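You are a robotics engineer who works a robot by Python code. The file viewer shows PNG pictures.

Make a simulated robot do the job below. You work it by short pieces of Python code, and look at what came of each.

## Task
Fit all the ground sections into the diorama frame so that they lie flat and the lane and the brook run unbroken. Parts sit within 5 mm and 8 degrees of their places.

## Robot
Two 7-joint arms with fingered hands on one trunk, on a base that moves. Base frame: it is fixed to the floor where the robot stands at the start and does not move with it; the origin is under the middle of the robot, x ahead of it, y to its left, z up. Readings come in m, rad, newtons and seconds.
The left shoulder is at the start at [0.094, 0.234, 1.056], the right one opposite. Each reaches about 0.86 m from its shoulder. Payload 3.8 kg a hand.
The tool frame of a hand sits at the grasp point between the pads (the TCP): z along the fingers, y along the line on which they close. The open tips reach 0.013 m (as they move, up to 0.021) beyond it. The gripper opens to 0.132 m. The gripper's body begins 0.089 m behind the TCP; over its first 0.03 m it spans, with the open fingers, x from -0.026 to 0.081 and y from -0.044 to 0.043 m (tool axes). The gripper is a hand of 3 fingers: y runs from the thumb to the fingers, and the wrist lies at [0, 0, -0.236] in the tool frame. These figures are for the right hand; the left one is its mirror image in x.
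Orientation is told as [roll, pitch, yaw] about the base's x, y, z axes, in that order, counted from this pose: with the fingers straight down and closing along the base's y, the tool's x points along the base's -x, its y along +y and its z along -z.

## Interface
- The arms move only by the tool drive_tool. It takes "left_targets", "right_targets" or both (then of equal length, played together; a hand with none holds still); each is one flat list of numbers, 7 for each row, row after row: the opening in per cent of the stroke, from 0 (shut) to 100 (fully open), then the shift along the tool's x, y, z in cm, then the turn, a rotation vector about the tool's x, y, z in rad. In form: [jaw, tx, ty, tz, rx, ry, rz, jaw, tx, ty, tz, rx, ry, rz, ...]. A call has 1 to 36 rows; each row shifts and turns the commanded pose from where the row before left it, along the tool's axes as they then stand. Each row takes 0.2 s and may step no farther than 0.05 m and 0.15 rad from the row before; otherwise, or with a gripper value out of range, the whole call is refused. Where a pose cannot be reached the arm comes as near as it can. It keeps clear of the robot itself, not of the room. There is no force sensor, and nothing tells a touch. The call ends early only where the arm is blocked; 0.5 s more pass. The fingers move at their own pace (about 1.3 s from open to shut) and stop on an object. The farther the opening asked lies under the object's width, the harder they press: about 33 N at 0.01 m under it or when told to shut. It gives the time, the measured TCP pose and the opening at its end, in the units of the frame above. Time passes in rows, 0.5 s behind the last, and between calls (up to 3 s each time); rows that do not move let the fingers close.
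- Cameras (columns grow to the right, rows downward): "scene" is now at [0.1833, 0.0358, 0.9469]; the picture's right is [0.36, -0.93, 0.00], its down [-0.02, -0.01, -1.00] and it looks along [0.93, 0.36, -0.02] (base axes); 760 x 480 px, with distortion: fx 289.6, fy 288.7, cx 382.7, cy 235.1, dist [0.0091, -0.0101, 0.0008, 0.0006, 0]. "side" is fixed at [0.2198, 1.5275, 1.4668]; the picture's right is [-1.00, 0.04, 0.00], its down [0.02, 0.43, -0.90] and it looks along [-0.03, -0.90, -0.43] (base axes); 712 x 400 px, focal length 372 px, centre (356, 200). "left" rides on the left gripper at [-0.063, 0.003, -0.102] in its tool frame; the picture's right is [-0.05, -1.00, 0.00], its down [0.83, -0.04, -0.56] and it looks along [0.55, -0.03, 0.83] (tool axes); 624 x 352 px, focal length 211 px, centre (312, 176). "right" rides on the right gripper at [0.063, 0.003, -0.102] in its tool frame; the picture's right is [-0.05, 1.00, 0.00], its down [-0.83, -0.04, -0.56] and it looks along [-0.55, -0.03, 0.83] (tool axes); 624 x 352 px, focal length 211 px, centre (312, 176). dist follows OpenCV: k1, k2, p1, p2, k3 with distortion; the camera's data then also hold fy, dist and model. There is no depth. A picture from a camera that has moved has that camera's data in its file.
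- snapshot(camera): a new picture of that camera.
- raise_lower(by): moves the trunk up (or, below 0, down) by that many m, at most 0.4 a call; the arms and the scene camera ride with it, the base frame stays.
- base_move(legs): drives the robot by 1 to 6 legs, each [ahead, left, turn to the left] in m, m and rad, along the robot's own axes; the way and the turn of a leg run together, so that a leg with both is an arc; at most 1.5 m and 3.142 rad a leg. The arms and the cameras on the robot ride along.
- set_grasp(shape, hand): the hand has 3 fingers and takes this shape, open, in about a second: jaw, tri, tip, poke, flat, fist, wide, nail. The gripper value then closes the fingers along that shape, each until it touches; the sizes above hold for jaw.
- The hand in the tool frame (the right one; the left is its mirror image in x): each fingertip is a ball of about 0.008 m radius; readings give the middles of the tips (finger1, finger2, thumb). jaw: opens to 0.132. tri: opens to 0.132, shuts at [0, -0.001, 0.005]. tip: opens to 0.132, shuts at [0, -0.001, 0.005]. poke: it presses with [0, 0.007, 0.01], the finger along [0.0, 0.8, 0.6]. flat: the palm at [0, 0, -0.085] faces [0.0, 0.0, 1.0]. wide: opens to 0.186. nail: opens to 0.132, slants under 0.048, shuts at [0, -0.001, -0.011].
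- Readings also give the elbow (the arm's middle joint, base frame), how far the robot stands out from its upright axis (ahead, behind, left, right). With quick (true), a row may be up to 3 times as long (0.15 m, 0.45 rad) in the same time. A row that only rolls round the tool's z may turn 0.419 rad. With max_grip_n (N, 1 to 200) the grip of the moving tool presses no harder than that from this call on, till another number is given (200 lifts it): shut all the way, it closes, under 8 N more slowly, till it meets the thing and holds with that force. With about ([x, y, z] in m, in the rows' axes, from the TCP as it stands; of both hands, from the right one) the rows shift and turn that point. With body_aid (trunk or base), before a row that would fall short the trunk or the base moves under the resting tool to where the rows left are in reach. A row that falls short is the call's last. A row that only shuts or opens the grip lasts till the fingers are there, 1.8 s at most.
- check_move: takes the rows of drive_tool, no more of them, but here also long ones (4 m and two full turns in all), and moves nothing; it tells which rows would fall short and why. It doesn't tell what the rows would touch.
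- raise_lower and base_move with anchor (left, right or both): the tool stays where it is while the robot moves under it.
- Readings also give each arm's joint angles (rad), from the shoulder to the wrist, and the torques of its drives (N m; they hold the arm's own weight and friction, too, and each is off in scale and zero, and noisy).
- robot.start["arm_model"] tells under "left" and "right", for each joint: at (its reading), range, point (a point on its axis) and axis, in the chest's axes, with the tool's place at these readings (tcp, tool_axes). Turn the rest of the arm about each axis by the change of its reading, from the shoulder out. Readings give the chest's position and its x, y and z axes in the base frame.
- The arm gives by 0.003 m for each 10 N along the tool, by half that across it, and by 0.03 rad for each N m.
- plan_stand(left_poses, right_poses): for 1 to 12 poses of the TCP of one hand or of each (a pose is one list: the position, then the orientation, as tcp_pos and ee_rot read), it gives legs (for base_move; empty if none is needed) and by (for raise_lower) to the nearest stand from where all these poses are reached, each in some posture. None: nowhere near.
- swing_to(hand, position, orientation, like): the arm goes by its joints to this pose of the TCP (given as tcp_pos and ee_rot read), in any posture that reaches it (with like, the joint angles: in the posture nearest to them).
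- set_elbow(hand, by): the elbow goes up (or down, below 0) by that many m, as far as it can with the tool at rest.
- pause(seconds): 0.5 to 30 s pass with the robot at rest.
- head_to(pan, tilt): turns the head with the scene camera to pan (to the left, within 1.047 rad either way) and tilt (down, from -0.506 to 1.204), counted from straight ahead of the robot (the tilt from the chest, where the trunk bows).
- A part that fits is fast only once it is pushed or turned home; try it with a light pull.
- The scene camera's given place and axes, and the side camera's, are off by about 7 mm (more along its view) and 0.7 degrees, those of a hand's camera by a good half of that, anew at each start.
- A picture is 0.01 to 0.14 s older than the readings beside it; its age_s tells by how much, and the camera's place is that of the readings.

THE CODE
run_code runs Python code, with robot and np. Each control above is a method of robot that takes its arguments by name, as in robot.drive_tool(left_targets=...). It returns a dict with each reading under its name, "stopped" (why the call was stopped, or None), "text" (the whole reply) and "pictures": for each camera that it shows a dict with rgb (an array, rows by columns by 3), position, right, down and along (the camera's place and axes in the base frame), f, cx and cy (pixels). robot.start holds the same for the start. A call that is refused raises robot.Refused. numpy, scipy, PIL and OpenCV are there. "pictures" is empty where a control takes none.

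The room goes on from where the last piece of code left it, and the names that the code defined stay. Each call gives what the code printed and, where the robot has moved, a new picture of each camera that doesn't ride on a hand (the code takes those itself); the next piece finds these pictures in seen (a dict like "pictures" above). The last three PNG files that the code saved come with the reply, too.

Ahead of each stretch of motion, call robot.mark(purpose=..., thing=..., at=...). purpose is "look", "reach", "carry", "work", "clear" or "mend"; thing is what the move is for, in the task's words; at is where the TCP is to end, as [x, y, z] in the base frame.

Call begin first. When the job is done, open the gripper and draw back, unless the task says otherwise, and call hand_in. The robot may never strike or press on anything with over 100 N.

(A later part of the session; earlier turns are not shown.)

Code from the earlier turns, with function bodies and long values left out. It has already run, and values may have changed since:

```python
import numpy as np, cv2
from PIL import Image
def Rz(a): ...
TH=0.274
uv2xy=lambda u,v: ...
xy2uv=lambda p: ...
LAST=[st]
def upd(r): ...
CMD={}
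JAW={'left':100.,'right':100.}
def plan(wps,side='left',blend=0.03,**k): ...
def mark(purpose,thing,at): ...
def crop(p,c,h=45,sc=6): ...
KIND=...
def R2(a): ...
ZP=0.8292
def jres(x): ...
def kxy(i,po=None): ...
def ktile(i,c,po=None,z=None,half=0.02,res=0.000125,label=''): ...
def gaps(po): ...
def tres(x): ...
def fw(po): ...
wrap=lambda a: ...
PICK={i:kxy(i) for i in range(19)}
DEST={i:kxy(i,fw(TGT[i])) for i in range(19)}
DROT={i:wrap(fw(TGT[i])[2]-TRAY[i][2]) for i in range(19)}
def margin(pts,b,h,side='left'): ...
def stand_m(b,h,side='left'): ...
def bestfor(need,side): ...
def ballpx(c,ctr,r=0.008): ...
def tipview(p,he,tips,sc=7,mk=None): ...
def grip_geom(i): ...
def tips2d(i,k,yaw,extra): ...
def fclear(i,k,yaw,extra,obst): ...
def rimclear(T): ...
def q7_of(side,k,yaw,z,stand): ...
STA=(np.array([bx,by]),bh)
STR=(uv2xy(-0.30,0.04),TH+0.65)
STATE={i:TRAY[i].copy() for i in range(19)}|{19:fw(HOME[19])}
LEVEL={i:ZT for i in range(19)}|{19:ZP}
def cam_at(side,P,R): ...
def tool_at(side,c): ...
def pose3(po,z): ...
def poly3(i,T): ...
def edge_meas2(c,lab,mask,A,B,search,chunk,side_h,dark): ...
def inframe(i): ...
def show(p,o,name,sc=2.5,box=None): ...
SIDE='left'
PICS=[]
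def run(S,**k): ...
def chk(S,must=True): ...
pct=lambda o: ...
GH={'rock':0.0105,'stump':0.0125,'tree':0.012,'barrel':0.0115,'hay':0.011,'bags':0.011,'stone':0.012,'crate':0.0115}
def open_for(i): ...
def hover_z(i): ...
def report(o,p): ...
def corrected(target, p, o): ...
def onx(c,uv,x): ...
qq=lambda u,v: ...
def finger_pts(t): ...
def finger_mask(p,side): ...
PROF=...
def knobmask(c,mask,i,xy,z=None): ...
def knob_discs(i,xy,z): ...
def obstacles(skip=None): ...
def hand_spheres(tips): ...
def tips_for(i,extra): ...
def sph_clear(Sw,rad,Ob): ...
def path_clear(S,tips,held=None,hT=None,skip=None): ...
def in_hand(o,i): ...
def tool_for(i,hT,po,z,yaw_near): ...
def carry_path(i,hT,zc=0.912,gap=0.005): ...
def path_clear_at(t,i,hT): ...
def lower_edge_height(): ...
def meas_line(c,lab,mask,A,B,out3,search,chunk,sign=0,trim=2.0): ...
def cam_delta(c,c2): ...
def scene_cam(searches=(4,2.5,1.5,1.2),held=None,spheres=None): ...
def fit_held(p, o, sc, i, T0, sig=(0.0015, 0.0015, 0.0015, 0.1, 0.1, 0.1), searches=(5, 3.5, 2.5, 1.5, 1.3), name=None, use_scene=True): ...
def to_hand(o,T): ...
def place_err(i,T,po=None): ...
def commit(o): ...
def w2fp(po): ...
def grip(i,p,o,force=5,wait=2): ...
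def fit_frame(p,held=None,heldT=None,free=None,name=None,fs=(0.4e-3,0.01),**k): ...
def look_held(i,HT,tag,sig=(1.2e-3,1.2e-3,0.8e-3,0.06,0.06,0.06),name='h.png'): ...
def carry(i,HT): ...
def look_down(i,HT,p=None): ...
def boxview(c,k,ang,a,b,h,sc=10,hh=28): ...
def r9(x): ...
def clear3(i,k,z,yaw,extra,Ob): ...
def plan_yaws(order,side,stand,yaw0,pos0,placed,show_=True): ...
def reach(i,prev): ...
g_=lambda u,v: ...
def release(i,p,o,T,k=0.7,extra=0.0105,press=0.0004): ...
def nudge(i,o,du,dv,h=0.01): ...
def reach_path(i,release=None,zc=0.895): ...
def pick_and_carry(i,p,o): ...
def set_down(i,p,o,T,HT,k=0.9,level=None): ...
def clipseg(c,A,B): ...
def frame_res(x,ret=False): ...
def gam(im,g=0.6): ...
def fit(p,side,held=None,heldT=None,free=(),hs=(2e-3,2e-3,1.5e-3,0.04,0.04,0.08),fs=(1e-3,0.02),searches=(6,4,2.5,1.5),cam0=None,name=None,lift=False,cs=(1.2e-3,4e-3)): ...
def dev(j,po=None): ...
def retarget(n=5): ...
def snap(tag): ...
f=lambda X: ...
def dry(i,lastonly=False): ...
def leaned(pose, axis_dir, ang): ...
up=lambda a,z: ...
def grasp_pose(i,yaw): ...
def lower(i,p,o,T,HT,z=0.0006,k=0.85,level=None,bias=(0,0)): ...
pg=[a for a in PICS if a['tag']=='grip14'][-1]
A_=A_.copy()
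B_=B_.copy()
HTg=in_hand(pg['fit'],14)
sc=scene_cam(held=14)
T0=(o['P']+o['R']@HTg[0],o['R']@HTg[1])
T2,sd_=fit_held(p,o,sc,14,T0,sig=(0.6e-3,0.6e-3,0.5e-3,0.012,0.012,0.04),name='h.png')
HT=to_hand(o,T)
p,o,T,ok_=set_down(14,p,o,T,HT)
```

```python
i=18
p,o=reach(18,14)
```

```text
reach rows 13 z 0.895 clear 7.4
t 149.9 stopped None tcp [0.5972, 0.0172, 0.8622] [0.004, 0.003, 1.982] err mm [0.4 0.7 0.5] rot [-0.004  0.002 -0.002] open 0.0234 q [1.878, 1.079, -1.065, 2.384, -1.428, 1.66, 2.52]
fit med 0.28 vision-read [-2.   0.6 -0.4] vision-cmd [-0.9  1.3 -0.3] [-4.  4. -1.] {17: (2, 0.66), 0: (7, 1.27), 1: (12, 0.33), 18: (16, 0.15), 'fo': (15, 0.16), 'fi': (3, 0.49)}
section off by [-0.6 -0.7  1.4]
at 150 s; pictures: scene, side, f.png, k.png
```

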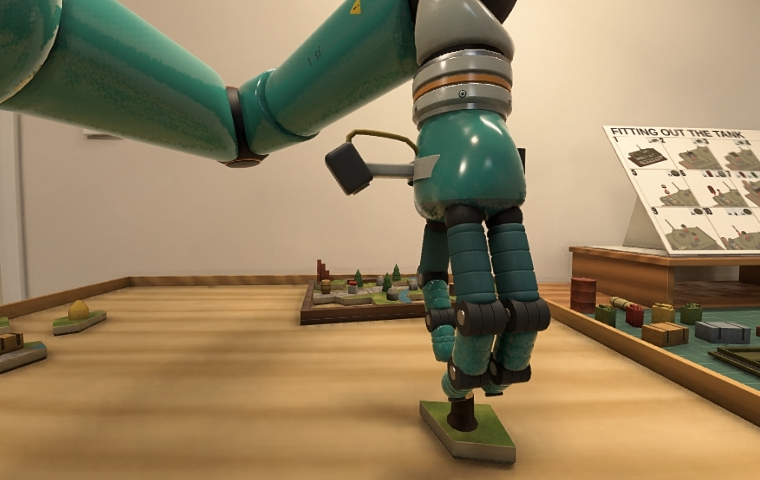

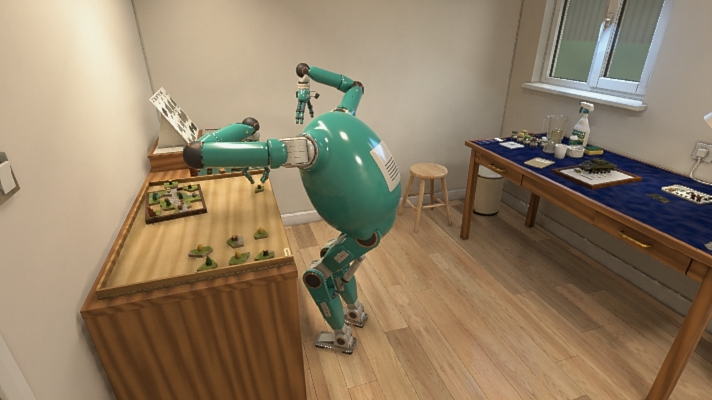

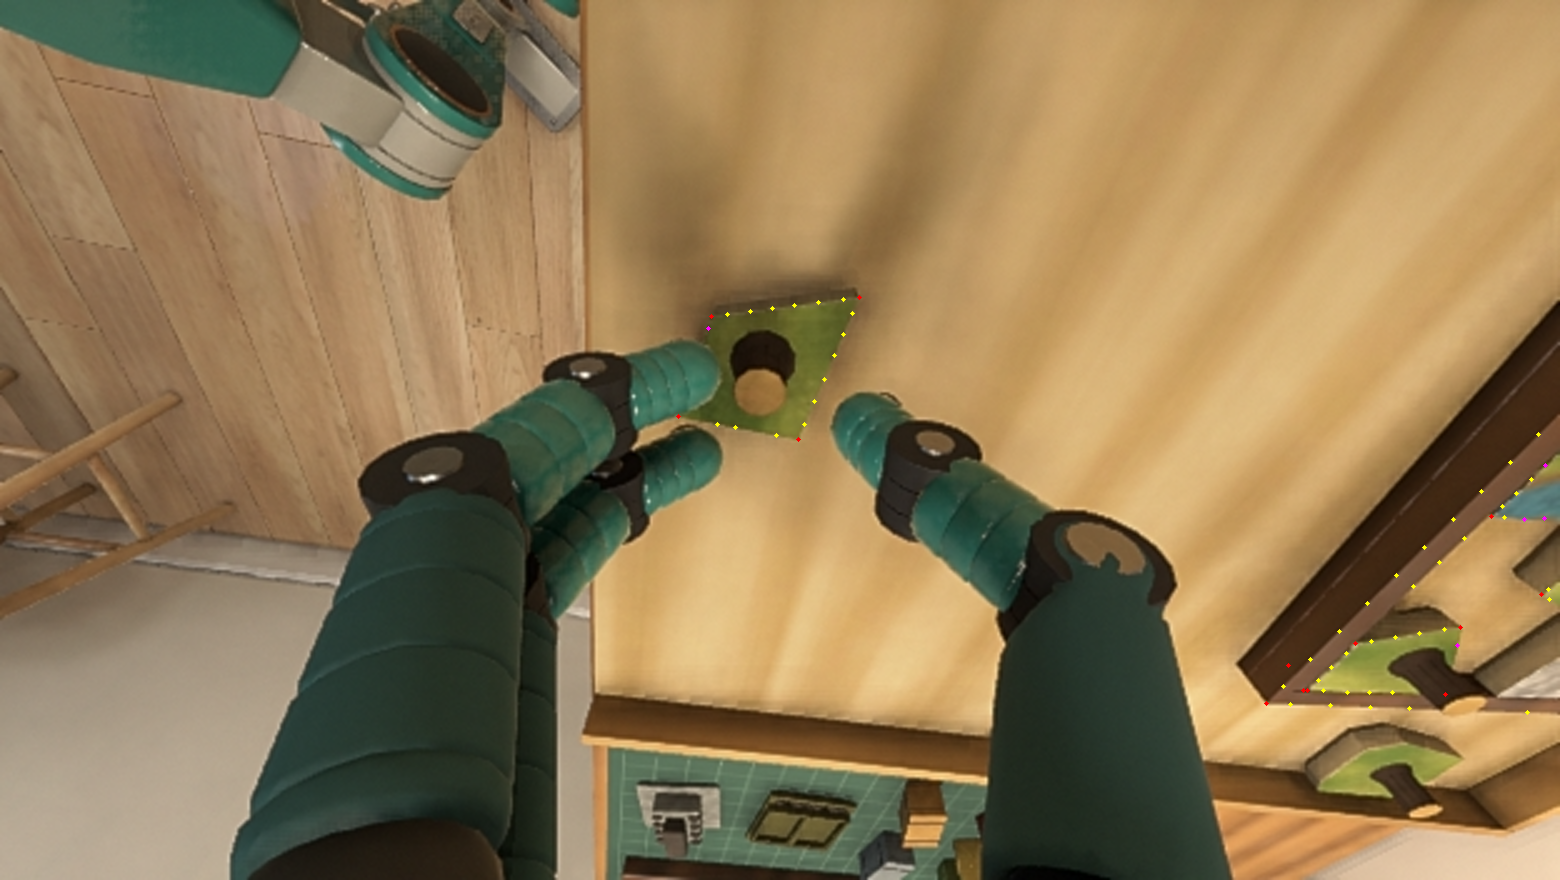

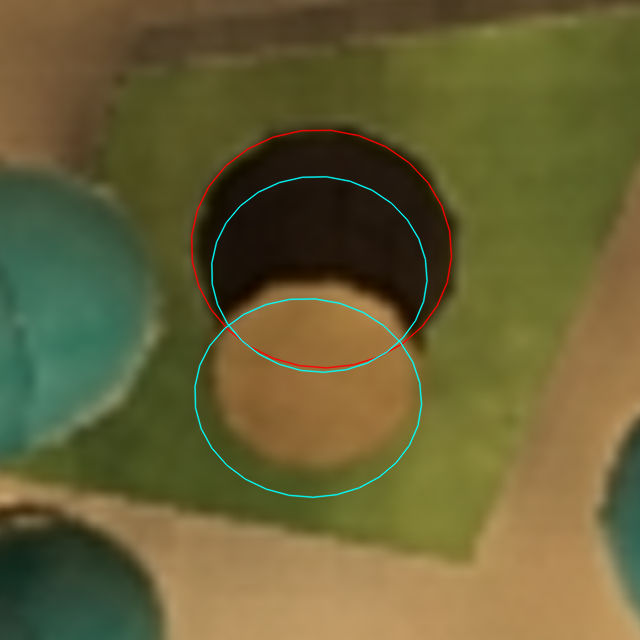

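```python
nudge(18,o,5,-1,h=0.0); PROF['stump']=([0,4,19],[9.5,7.5,6.8])
look_held.__defaults__=((1.0e-3,1.0e-3,0.6e-3,0.035,0.035,0.05),'h.png')
p,o,T,HT=pick_and_carry(18,p,o)
```

```text
handle shift [0.3 0.2]
t 152.3 stopped None tcp [0.595, 0.0146, 0.8383] [-0.005, -0.005, 1.987] err mm [-0.4  0.5  0.7] rot [0.002 0.001 0.002] open 0.004 q [1.84, 1.047, -1.108, 2.386, -1.504, 1.649, 2.536]
[[-0.012, 0.0111, 0.0061], [0.0116, 0.0099, 0.0042], [-0.0004, -0.0109, 0.0035]]
fit med 0.39 vision-read [ 0.1  0.2 -0.7] vision-cmd [ 0.2  0.1 -0.4] [ 4. -1.  3.] {1: (14, 0.2), 18: (10, 0.83), 'fo': (12, 0.41), 'fi': (2, 0.26), 'fb': (1, 0.73)}
moved [  0.4  -1.2 -44.7] handle in tool [-0.2  3.2 16. ]
carry rows 15 z 0.912 clear 21.3 14.7
t 155.7 stopped None tcp [0.9735, 0.1802, 0.8608] [-0.003, -0.005, 2.313] err mm [-0.3  0.4  0. ] rot [-0.004  0.003  0.001] open 0.0019 q [1.82, 1.187, -1.07, 1.011, -1.614, 1.695, 1.349]
[[-0.012, 0.0111, 0.0061], [0.0116, 0.0099, 0.0042], [-0.0005, -0.0101, 0.0043]]
fit med 0.32 vision-read [-0.8  0.8  0.4] vision-cmd [-2.   0.4 -0.1] [-5.  2. -0.] {4: (18, 0.25), 19: (18, 0.54), 2: (34, 0.32), 5: (22, 0.15), 16: (35, 0.49), 17: (10, 0.39), 0: (32, 0.3), 1: (20, 0.53), 15: (4, 0.32), 14: (5, 0.39), 18: (9, 0.52), 'fo': (29, 0.15), 'fi': (11, 0.5), 'fb': (6, 0.97)}
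held d [ -1.1  -0.2  -0.1  22.  -19.9 -30.5   0.    0.   -0. ] sd [ 0.4  0.3  0.6 21.4 16.9  8.8] n [16, 0] med [0.47] tilt deg [-1.1 -1. ]
err mm [-0.35  1.29] yaw -1.8 deg z 15.4 tilt [-1.1 -1. ]
at 156 s; pictures: scene, side, f.png, h.png
```

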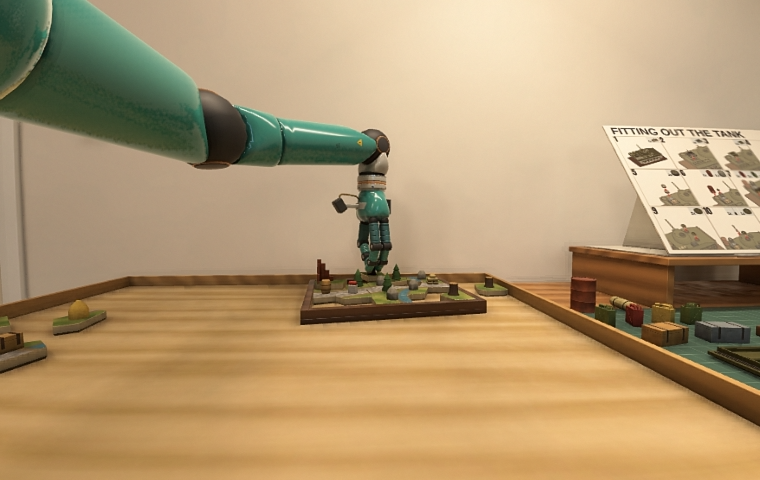

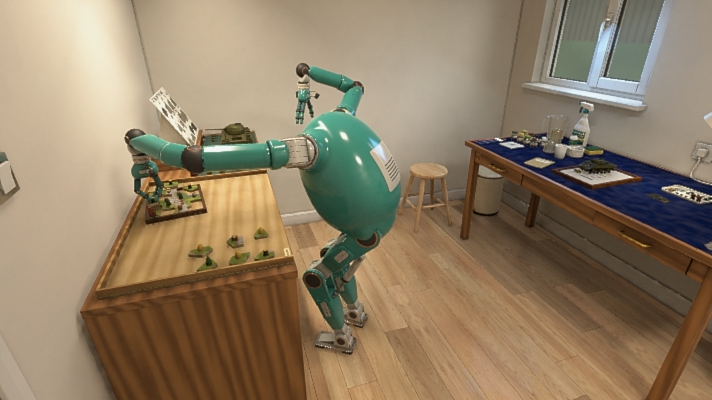

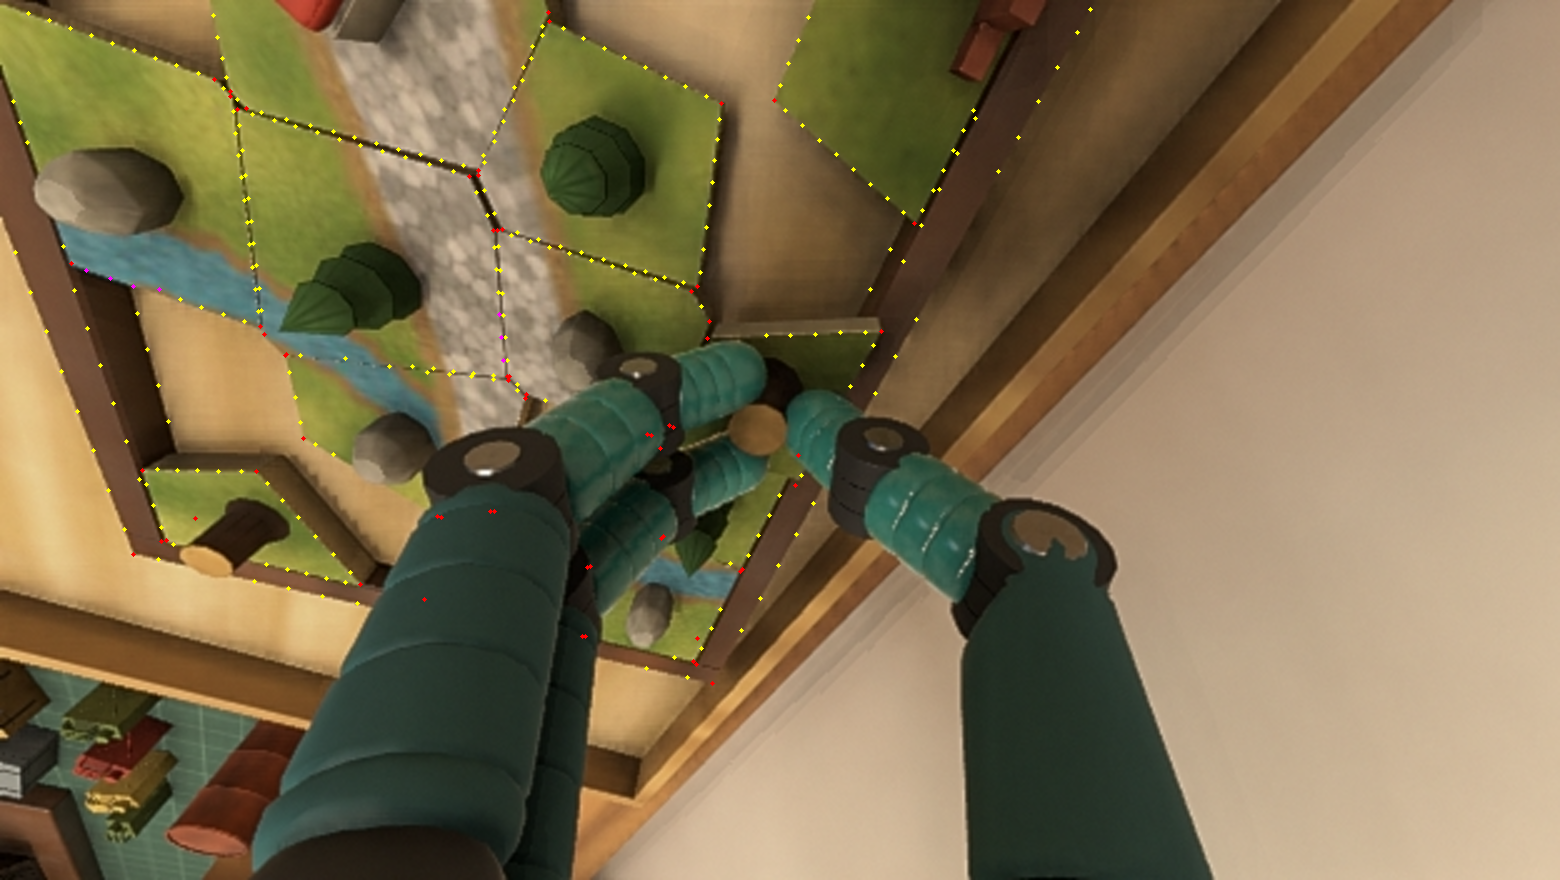

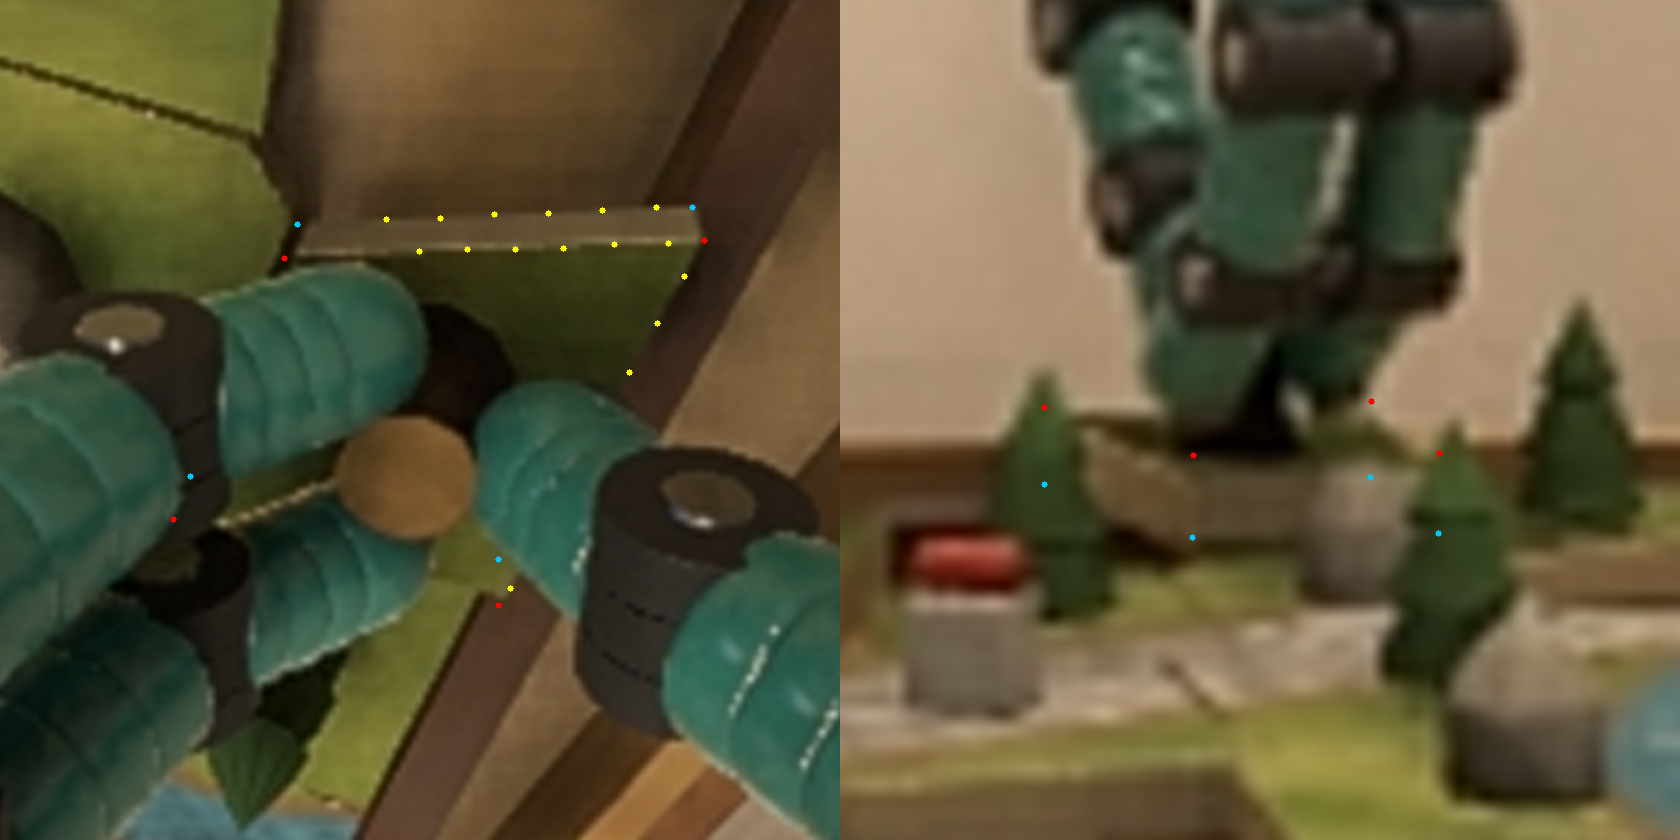

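```python
p,o,T,ok_=set_down(18,p,o,T,HT); print(dev(18))
```

```text
tightest seams [((7, 17), [-0.3, 0.3]), ((7, -4), [-0.1, -0.1]), ((10, -2), [-0.1, -0.0]), ((2, 11), [-0.0, 0.4]), ((11, -1), [0.1, 0.4])]
t 156.8 stopped None tcp [0.9746, 0.1781, 0.8483] [-0.006, -0.003, 2.343] err mm [ 0.  -0.9  2.8] rot [-0.003 -0.    -0.   ] open 0.0018 q [1.796, 1.18, -1.072, 1.014, -1.618, 1.669, 1.384]
[[-0.012, 0.0111, 0.0061], [0.0116, 0.0099, 0.0042], [-0.0005, -0.0101, 0.0043]]
fit med 0.30 vision-read [-2.4  0.6 -0.2] vision-cmd [-2.3 -0.3  1.9] [-6. -0.  0.] {4: (19, 0.1), 19: (20, 0.6), 2: (38, 0.3), 5: (22, 0.21), 16: (38, 0.35), 17: (15, 0.31), 0: (25, 0.31), 1: (20, 0.48), 15: (5, 0.14), 14: (7, 0.1), 18: (9, 0.23), 'fo': (23, 0.13), 'fi': (18, 0.26), 'fb': (7, 1.0)}
in hand [  0.2   0.3   0.   -3.2  -0.7 -23.8] err mm [-0.79 -0.83] yaw 1.4 deg z 2.1 tilt [-1.  -0.8] others {14: [-0.0, -0.2, -0.3]}
CHECK THE SEAT
[-412.2, 3.7, -15.8]
at 157 s; pictures: scene, side, f.png
```

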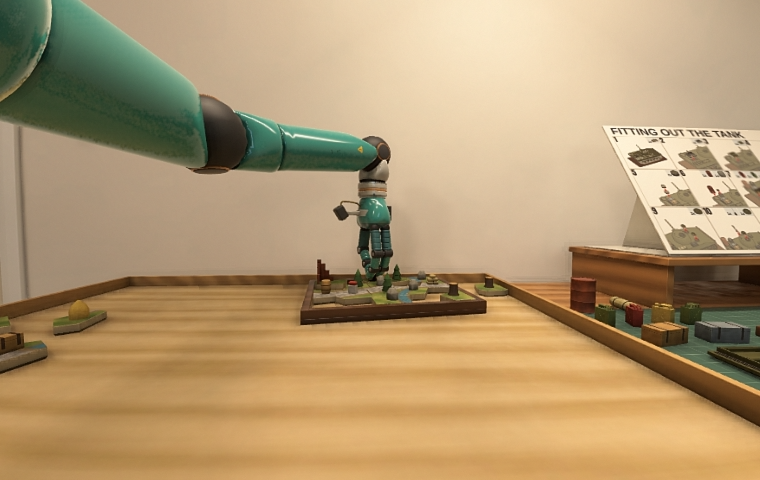

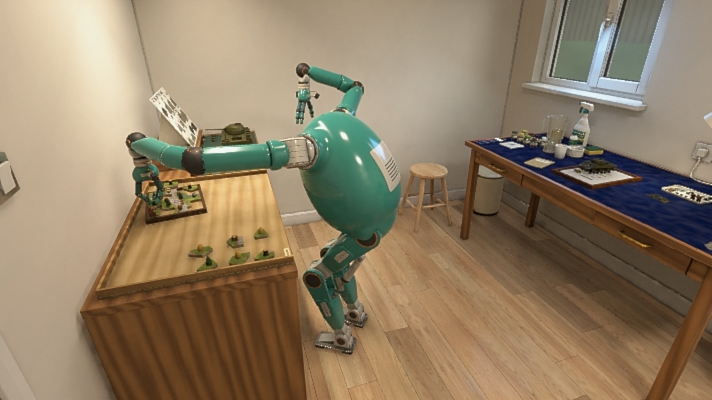

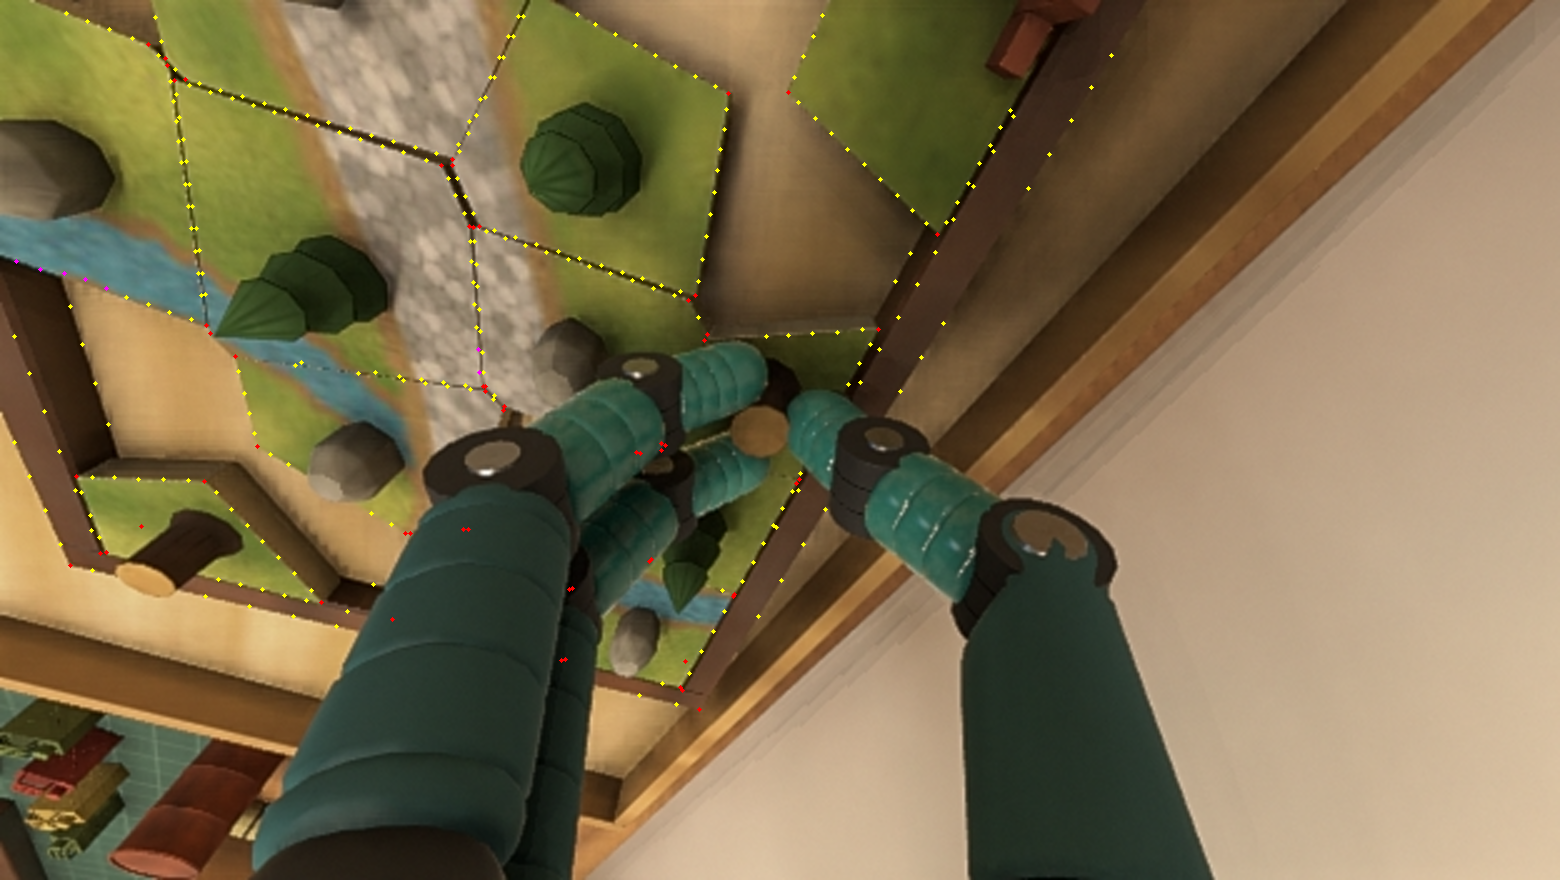

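```python
def let_go(i,p,o,T,dz=0.0,extra=0.0105):
    commit(o); mid=T[0]-0.005*T[1][:,2]; yaw=np.arctan2(T[1][1,0],T[1][0,0]); t=CMD[SIDE].copy(); t[2]+=dz; j=pct(max(LAST[0][SIDE+'_opening'],0.006)+extra)
    mark('clear','ground section',t+[0,0,0.05,0,0,0])
    r=run(np.array([np.r_[t,j],np.r_[t,j]])); print(r[SIDE+'_fingertips'])
    STATE[i]=np.r_[mid[:2],yaw]; LEVEL[i]=ZP
    p=snap('rel%d'%i); o=fit_frame(p,name='r.png',fs=(0.6e-3,0.015),searches=(4,2.5,1.5)); report(o,p); print('rest',place_err(i,o['Ts'][i])); commit(o); retarget(); return p,o
p,o=let_go(18,p,o,T,dz=0.0015); print(dev(18))
Image.fromarray(crop(p,(315,160),55,8)).save('z.png')
```

```text
t 157.6 stopped None tcp [0.9745, 0.1781, 0.8483] [-0.004, -0.005, 2.342] err mm [-0.1 -0.9  1.3] rot [-0.003  0.002 -0.001] open 0.0095 q [1.798, 1.18, -1.072, 1.012, -1.618, 1.67, 1.384]
[[-0.0121, 0.0152, 0.0062], [0.0113, 0.0128, 0.0049], [0.0002, -0.0144, 0.0044]]
fit med 0.30 vision-read [-2.4  0.6 -0.2] vision-cmd [-2.3 -0.3  0.4] [-5.  1. -0.] {4: (19, 0.25), 19: (20, 0.64), 2: (37, 0.31), 5: (21, 0.19), 16: (39, 0.36), 17: (13, 0.21), 0: (25, 0.21), 1: (21, 0.54), 15: (6, 0.08), 14: (8, 0.16), 18: (12, 0.39), 'fo': (24, 0.12), 'fi': (17, 0.28), 'fb': (6, 1.12)}
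rest err mm [ 0.15 -0.95] yaw 1.2 deg z 0.0 tilt [0. 0.]
tightest seams [((7, 17), [-0.3, 0.3]), ((7, -4), [-0.1, -0.1]), ((10, -2), [-0.1, -0.0]), ((11, -1), [0.1, 0.4]), ((2, 11), [0.1, 0.3])]
[-0.1, -1.0, 1.4]
at 158 s; pictures: scene, side, r.png, z.png
```

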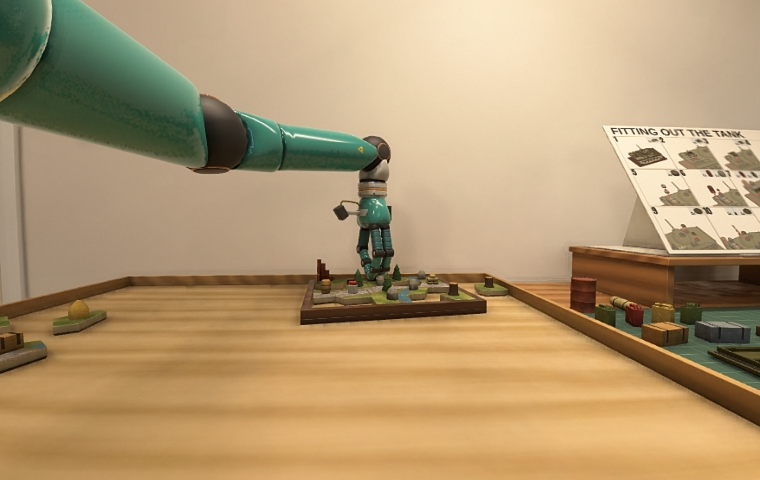

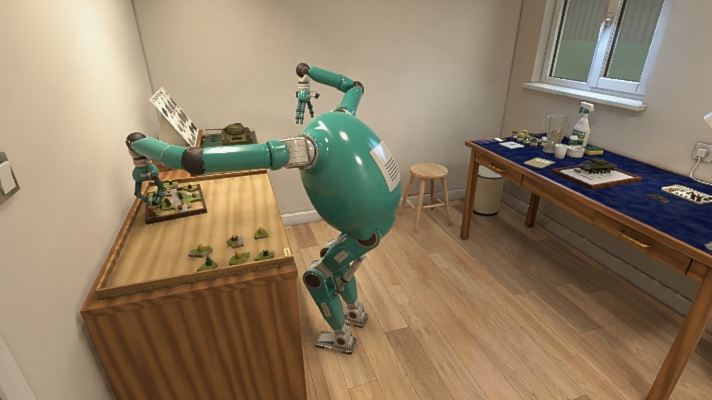

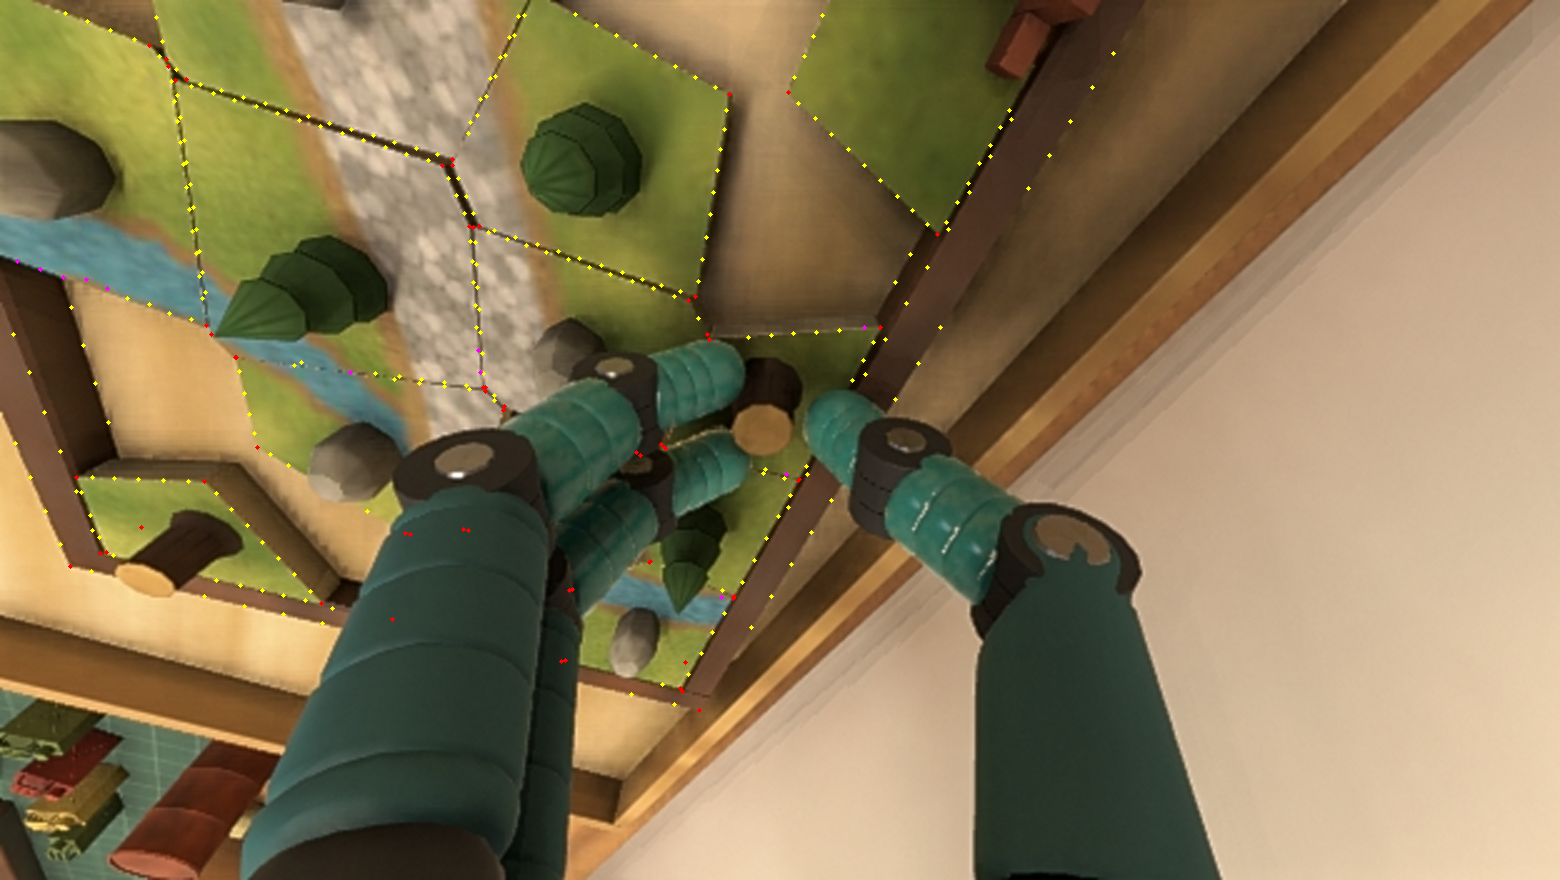

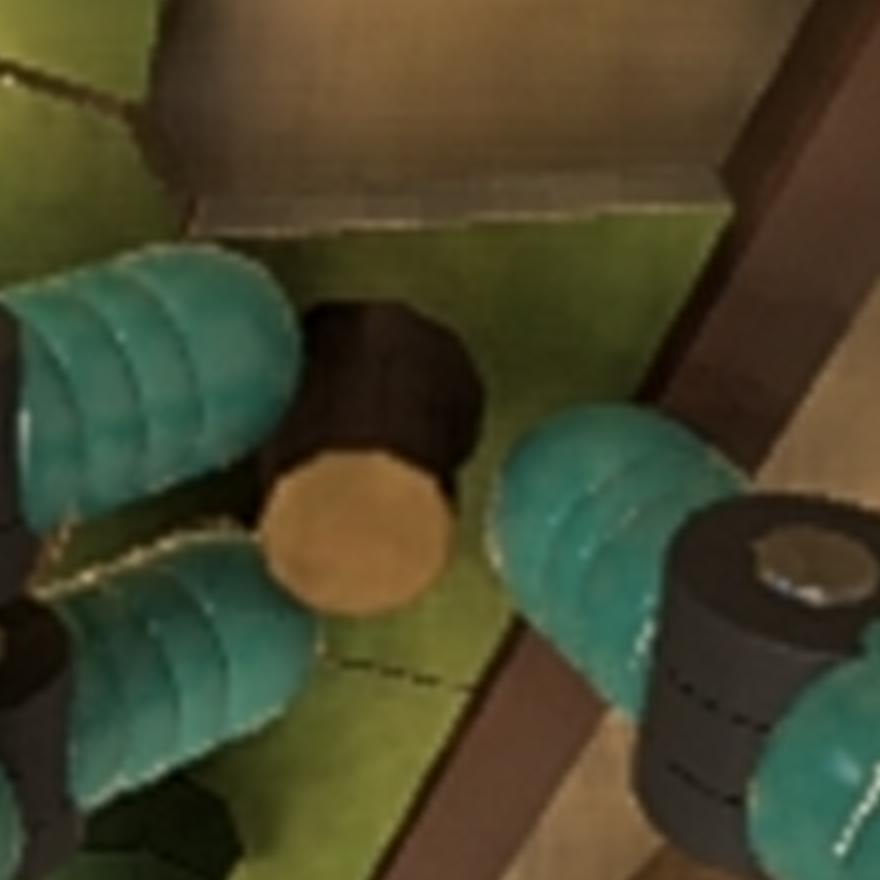

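```python
rem=[13,11,9,7,10,8,12]
for j in rem: print(j,KIND[j],'pick uv',np.round(xy2uv(*PICK[j]) if xy2uv.__code__.co_argcount==2 else xy2uv(PICK[j]),3),'dest uv',np.round(xy2uv(*DEST[j]) if xy2uv.__code__.co_argcount==2 else xy2uv(DEST[j]),3),'drot',round(DROT[j],2))
print(STA,STR,LAST[0]['text'])
```

```text
13 stump pick uv [ 0.428 -0.369] dest uv [ 0.403 -0.063] drot 1.58
11 hay pick uv [0.078 0.197] dest uv [ 0.452 -0.109] drot 1.85
9 crate pick uv [0.165 0.222] dest uv [ 0.431 -0.209] drot 0.01
7 hay pick uv [0.269 0.25 ] dest uv [ 0.366 -0.258] drot -1.09
10 hay pick uv [0.157 0.332] dest uv [ 0.325 -0.23 ] drot 0.53
8 tree pick uv [0.242 0.345] dest uv [ 0.306 -0.111] drot -2.35
12 stump pick uv [0.077 0.341] dest uv [ 0.309 -0.072] drot 2.39
(array([0.2347, 0.0402]), -0.366) (array([0.18836775, 0.14533254]), 0.924) time_s: 157.6
left_tcp_pos: [0.9745, 0.1781, 0.8483]
left_ee_rot: [-0.004, -0.005, 2.342]
left_opening: 0.0095
left_shape: jaw
left_fingertips: [[-0.0121, 0.0152, 0.0062], [0.0113, 0.0128, 0.0049], [0.0002, -0.0144, 0.0044]]
left_joint angles: [1.798, 1.18, -1.072, 1.012, -1.618, 1.67, 1.384]
left_joint torques: [14.27, 5.95, 5.72, 0.64, -0.03, -0.05, 0.01]
left_elbow: [0.7138, 0.3231, 1.0572]
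right_tcp_pos: [0.4146, -0.4161, 1.0276]
right_ee_rot: [0.001, 0.0, -0.369]
right_opening: 0.1318
right_shape: jaw
right_fingertips: [[0.0122, 0.0741, 0.005], [-0.0121, 0.0745, 0.0056], [0.0006, -0.0749, 0.0034]]
right_joint angles: [2.115, 2.007, -0.995, 2.18, 2.169, -1.897, -0.766]
right_joint torques: [3.93, -0.74, 3.47, -4.19, -0.01, -0.17, 0.16]
right_elbow: [0.1529, -0.5094, 1.1522]
left joints allow a turn about the tool's z of: [4.363, -1.571]
trunk travel left (down, up): [-0.35, 0.131]
robot x, y, heading: [0.2347, 0.0402, -0.366]
stands out: [0.685, 0.28, 0.503, 0.615]
chest position: [0.2776, 0.0213, 1.0479]
chest axes: [[0.815, -0.3131, -0.4875], [0.3586, 0.9335, 0.0], [0.4551, -0.1749, 0.8731]]
head pan, tilt: [0.599, 0.049]
at 158 s; pictures: none, as the robot has not moved
```

```python
pts=np.array([PICK[j] for j in rem]+[DEST[j] for j in rem])
for side in('left','right'):
    out=[]
    for u in np.arange(-0.42,-0.285,0.01):
        for v in np.arange(-0.5,0.5,0.02):
            for rel in np.arange(-1.2,1.21,0.05):
                m=margin(pts,uv2xy(u,v),TH+rel,side); out.append((m.min(),u,v,rel,m))
    out.sort(key=lambda a:-a[0])
    for a in out[:4]: print(side,np.round(a[:4],3),(a[4]*1e3).round(0))
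    o2=sorted(out,key=lambda a:-np.delete(a[4],0).min())
    for a in o2[:2]: print('  w/o 13 pick',side,np.round(a[:4],3),(a[4]*1e3).round(0))
print('here left',(margin(pts,*STA,'left')*1e3).round(0)); print('here right',(margin(pts,*STA,'right')*1e3).round(0)); print('STR right',(margin(pts,*STR,'right')*1e3).round(0)); print(xy2uv(STA[0]))
```

```text
left [-0.016 -0.29  -0.34  -0.2  ] [-10. -16.  71.  44.  55.  -3.  36.  50.   8.  21.  76. 126. 152. 144.]
left [-0.017 -0.29  -0.36  -0.2  ] [ -6. -11.  76.  29.  37. -17.  48.  48.   5.  24.  86. 127. 150. 142.]
left [-0.019 -0.3   -0.34  -0.2  ] [-19.  -7.  81.  39.  50.  -9.  44.  40.  -2.  12.  67. 116. 141. 135.]
left [-0.02 -0.29 -0.36 -0.15] [-16.  10.  98.  27.  40. -20.  65.  39.  -6.  19.  67. 116. 140. 133.]
  w/o 13 pick left [-0.034 -0.29  -0.32  -0.15 ] [-34.   8.  98.  52.  72.   9.  41.  43.  -3.  14.  60. 106. 142. 138.]
  w/o 13 pick left [-0.027 -0.3   -0.32  -0.2  ] [-27.  -3.  79.  50.  67.   5.  33.  43.  -3.  16.  60. 108. 142. 137.]
right [ 0.047 -0.29   0.02   0.65 ] [ 47.  66. 136. 116. 112.  58. 135. 129.  86.  94.  85.  59. 110. 114.]
right [ 0.046 -0.3    0.     0.7  ] [ 48.  78. 144. 104. 104.  46. 127. 126.  80.  93.  75.  52. 112. 118.]
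right [ 0.046 -0.29   0.02   0.6  ] [ 46.  78. 148. 102. 100.  47. 123. 122.  77.  94. 111.  86. 116. 126.]
right [ 0.043 -0.29   0.     0.7  ] [ 56.  72. 139. 111. 107.  52. 129. 136.  90. 103.  66.  43. 105. 108.]
  w/o 13 pick right [ 0.037 -0.29   0.04   0.6  ] [ 37.  60. 133. 117. 117.  61. 142. 122.  80.  89. 104.  75. 116. 121.]
  w/o 13 pick right [ 0.017 -0.3    0.06   0.55 ] [ 17.  60. 136. 111. 117.  60. 145. 107.  60.  72. 117. 102. 134. 139.]
here left [-200. -142.  -91.  -20. -147.  -63. -157.  122.   61.   46.   78.  125.
  145.  141.]
here right [-200. -200. -200. -200. -200. -200. -200. -200. -200. -200. -100.  -63.
 -200. -200.]
STR right [ 29.  56. 125. 120. 126.  66. 151. 123.  73.  81.  85.  62. 111. 122.]
[-0.28384333 -0.07374749]
at 158 s; pictures: none, as the robot has not moved
```

```python
b,h=STA
pk=np.r_[b+R2(h)@[0.33,0.36],1.03,0,0,CMD['left'][5]-0.4]
a=CMD['left'].copy(); a[2]=0.93; j0=JAW['left']; zs,x0=CMD['left'][2],a[:2].copy()
vz=lambda D:0.02+0.6*(np.abs(D[:,2]-zs)+np.linalg.norm(D[:,:2]-x0,axis=1))
S=plan([np.r_[a,j0],np.r_[pk,60]],side='left',blend=0.04,vz=vz,v0=0.6,acc=0.5)
print(len(S),path_clear(S,LAST[0]['left_fingertips'],skip=18)[0]); print(S.round(3))
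chk(S); mark('clear','ground section',pk); r=run(S)
```

```text
11 0.017123094874645497
[[ 9.7500e-01  1.7900e-01  8.6800e-01 -8.0000e-03 -5.0000e-03  2.3430e+00
   1.2519e+01]
 [ 9.7300e-01  1.7900e-01  9.0600e-01 -8.0000e-03 -5.0000e-03  2.3410e+00
   1.2796e+01]
 [ 9.4900e-01  1.8600e-01  9.3700e-01 -7.0000e-03 -5.0000e-03  2.3100e+00
   1.6484e+01]
 [ 9.1200e-01  1.9500e-01  9.5100e-01 -6.0000e-03 -4.0000e-03  2.2610e+00
   2.2297e+01]
 [ 8.7500e-01  2.0500e-01  9.6300e-01 -5.0000e-03 -4.0000e-03  2.2110e+00
   2.8170e+01]
 [ 8.3700e-01  2.1500e-01  9.7500e-01 -4.0000e-03 -3.0000e-03  2.1620e+00
   3.4044e+01]
 [ 8.0000e-01  2.2500e-01  9.8800e-01 -3.0000e-03 -2.0000e-03  2.1120e+00
   3.9918e+01]
 [ 7.6200e-01  2.3500e-01  1.0000e+00 -2.0000e-03 -2.0000e-03  2.0630e+00
   4.5792e+01]
 [ 7.2500e-01  2.4400e-01  1.0120e+00 -1.0000e-03 -1.0000e-03  2.0130e+00
   5.1665e+01]
 [ 6.9000e-01  2.5300e-01  1.0240e+00 -0.0000e+00 -0.0000e+00  1.9670e+00
   5.7110e+01]
 [ 6.7200e-01  2.5800e-01  1.0300e+00  0.0000e+00  0.0000e+00  1.9430e+00
   6.0000e+01]]
t 160.3 stopped None tcp [0.6711, 0.2591, 1.0295] [-0.004, 0.001, 1.945] err mm [-0.6  0.8 -0.5] rot [ 0.001 -0.004  0.002] open 0.0778 q [1.955, 2.037, -0.855, 2.18, -0.965, 1.873, 1.513]
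at 160 s; pictures: scene, side
```

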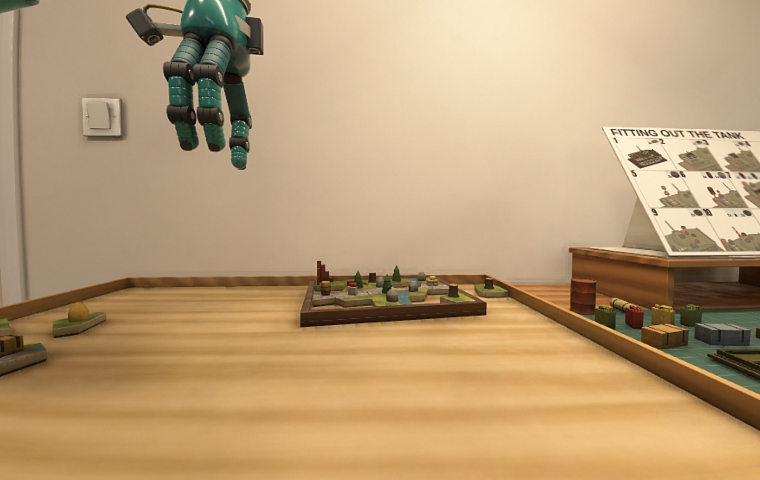

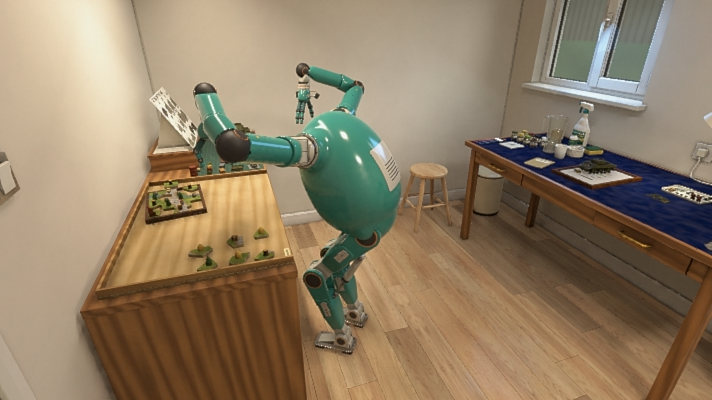

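```python
def leg_from(p0,h0,bxy,h):
    d=Rz(-h0)@np.r_[bxy[0]-p0[0],bxy[1]-p0[1],0]; th=h-h0; k=1 if abs(th)<1e-6 else (th/2)/np.sin(th/2); v=k*(Rz(-th/2)@d); return [float(v[0]),float(v[1]),float(th)]
STR=(uv2xy(-0.30,0.015),TH+0.64)
print((margin(pts,*STR,'right')*1e3).round(0))
x,y,h0=LAST[0]['robot x, y, heading']; mid_=(uv2xy(-0.312,-0.03),TH)
legs=[leg_from((x,y),h0,*mid_),leg_from(*mid_,*STR)]; print(legs)
mark('reach','ground section',np.r_[PICK[13],0.84])
r=upd(robot.base_move(legs=legs)); print(r['text'])
```

```text
[ 40.  77. 148. 103. 101.  47. 125. 117.  76.  87. 102.  75. 121. 127.]
[[-0.04118815450439071, 0.03323381036946574, 0.64], [0.025987576245540118, 0.03961341092077534, 0.64]]
time_s: 164.5
left_tcp_pos: [0.1101, 0.6009, 1.0305]
left_ee_rot: [-0.003, 0.002, -3.06]
left_opening: 0.0778
left_shape: jaw
left_fingertips: [[-0.0121, 0.0471, 0.0051], [0.0117, 0.0464, 0.005], [0.0, -0.0493, 0.0044]]
left_joint angles: [1.953, 2.035, -0.853, 2.178, -0.963, 1.874, 1.515]
left_joint torques: [3.85, 1.82, 5.02, -2.4, 0.03, 0.02, -0.03]
left_elbow: [-0.1622, 0.5389, 1.1629]
right_tcp_pos: [0.6804, 0.1589, 1.027]
right_ee_rot: [0.0, 0.001, 0.909]
right_opening: 0.1318
right_shape: jaw
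right_fingertips: [[0.0122, 0.0741, 0.005], [-0.0121, 0.0745, 0.0056], [0.0006, -0.0749, 0.0034]]
right_joint angles: [2.108, 2.009, -1.002, 2.185, 2.164, -1.887, -0.77]
right_joint torques: [3.66, -0.42, 3.46, -4.17, -0.02, -0.26, 0.18]
right_elbow: [0.698, -0.1182, 1.1586]
trunk travel left (down, up): [-0.351, 0.13]
robot x, y, heading: [0.1975, 0.1189, 0.911]
stands out: [0.392, 0.28, 0.616, 0.615]
chest position: [0.2233, 0.1558, 1.0508]
chest axes: [[0.5375, 0.6904, -0.4842], [-0.7892, 0.6142, -0.0002], [0.2973, 0.3822, 0.875]]
head pan, tilt: [0.599, 0.049]
at 165 s; pictures: scene, side
```

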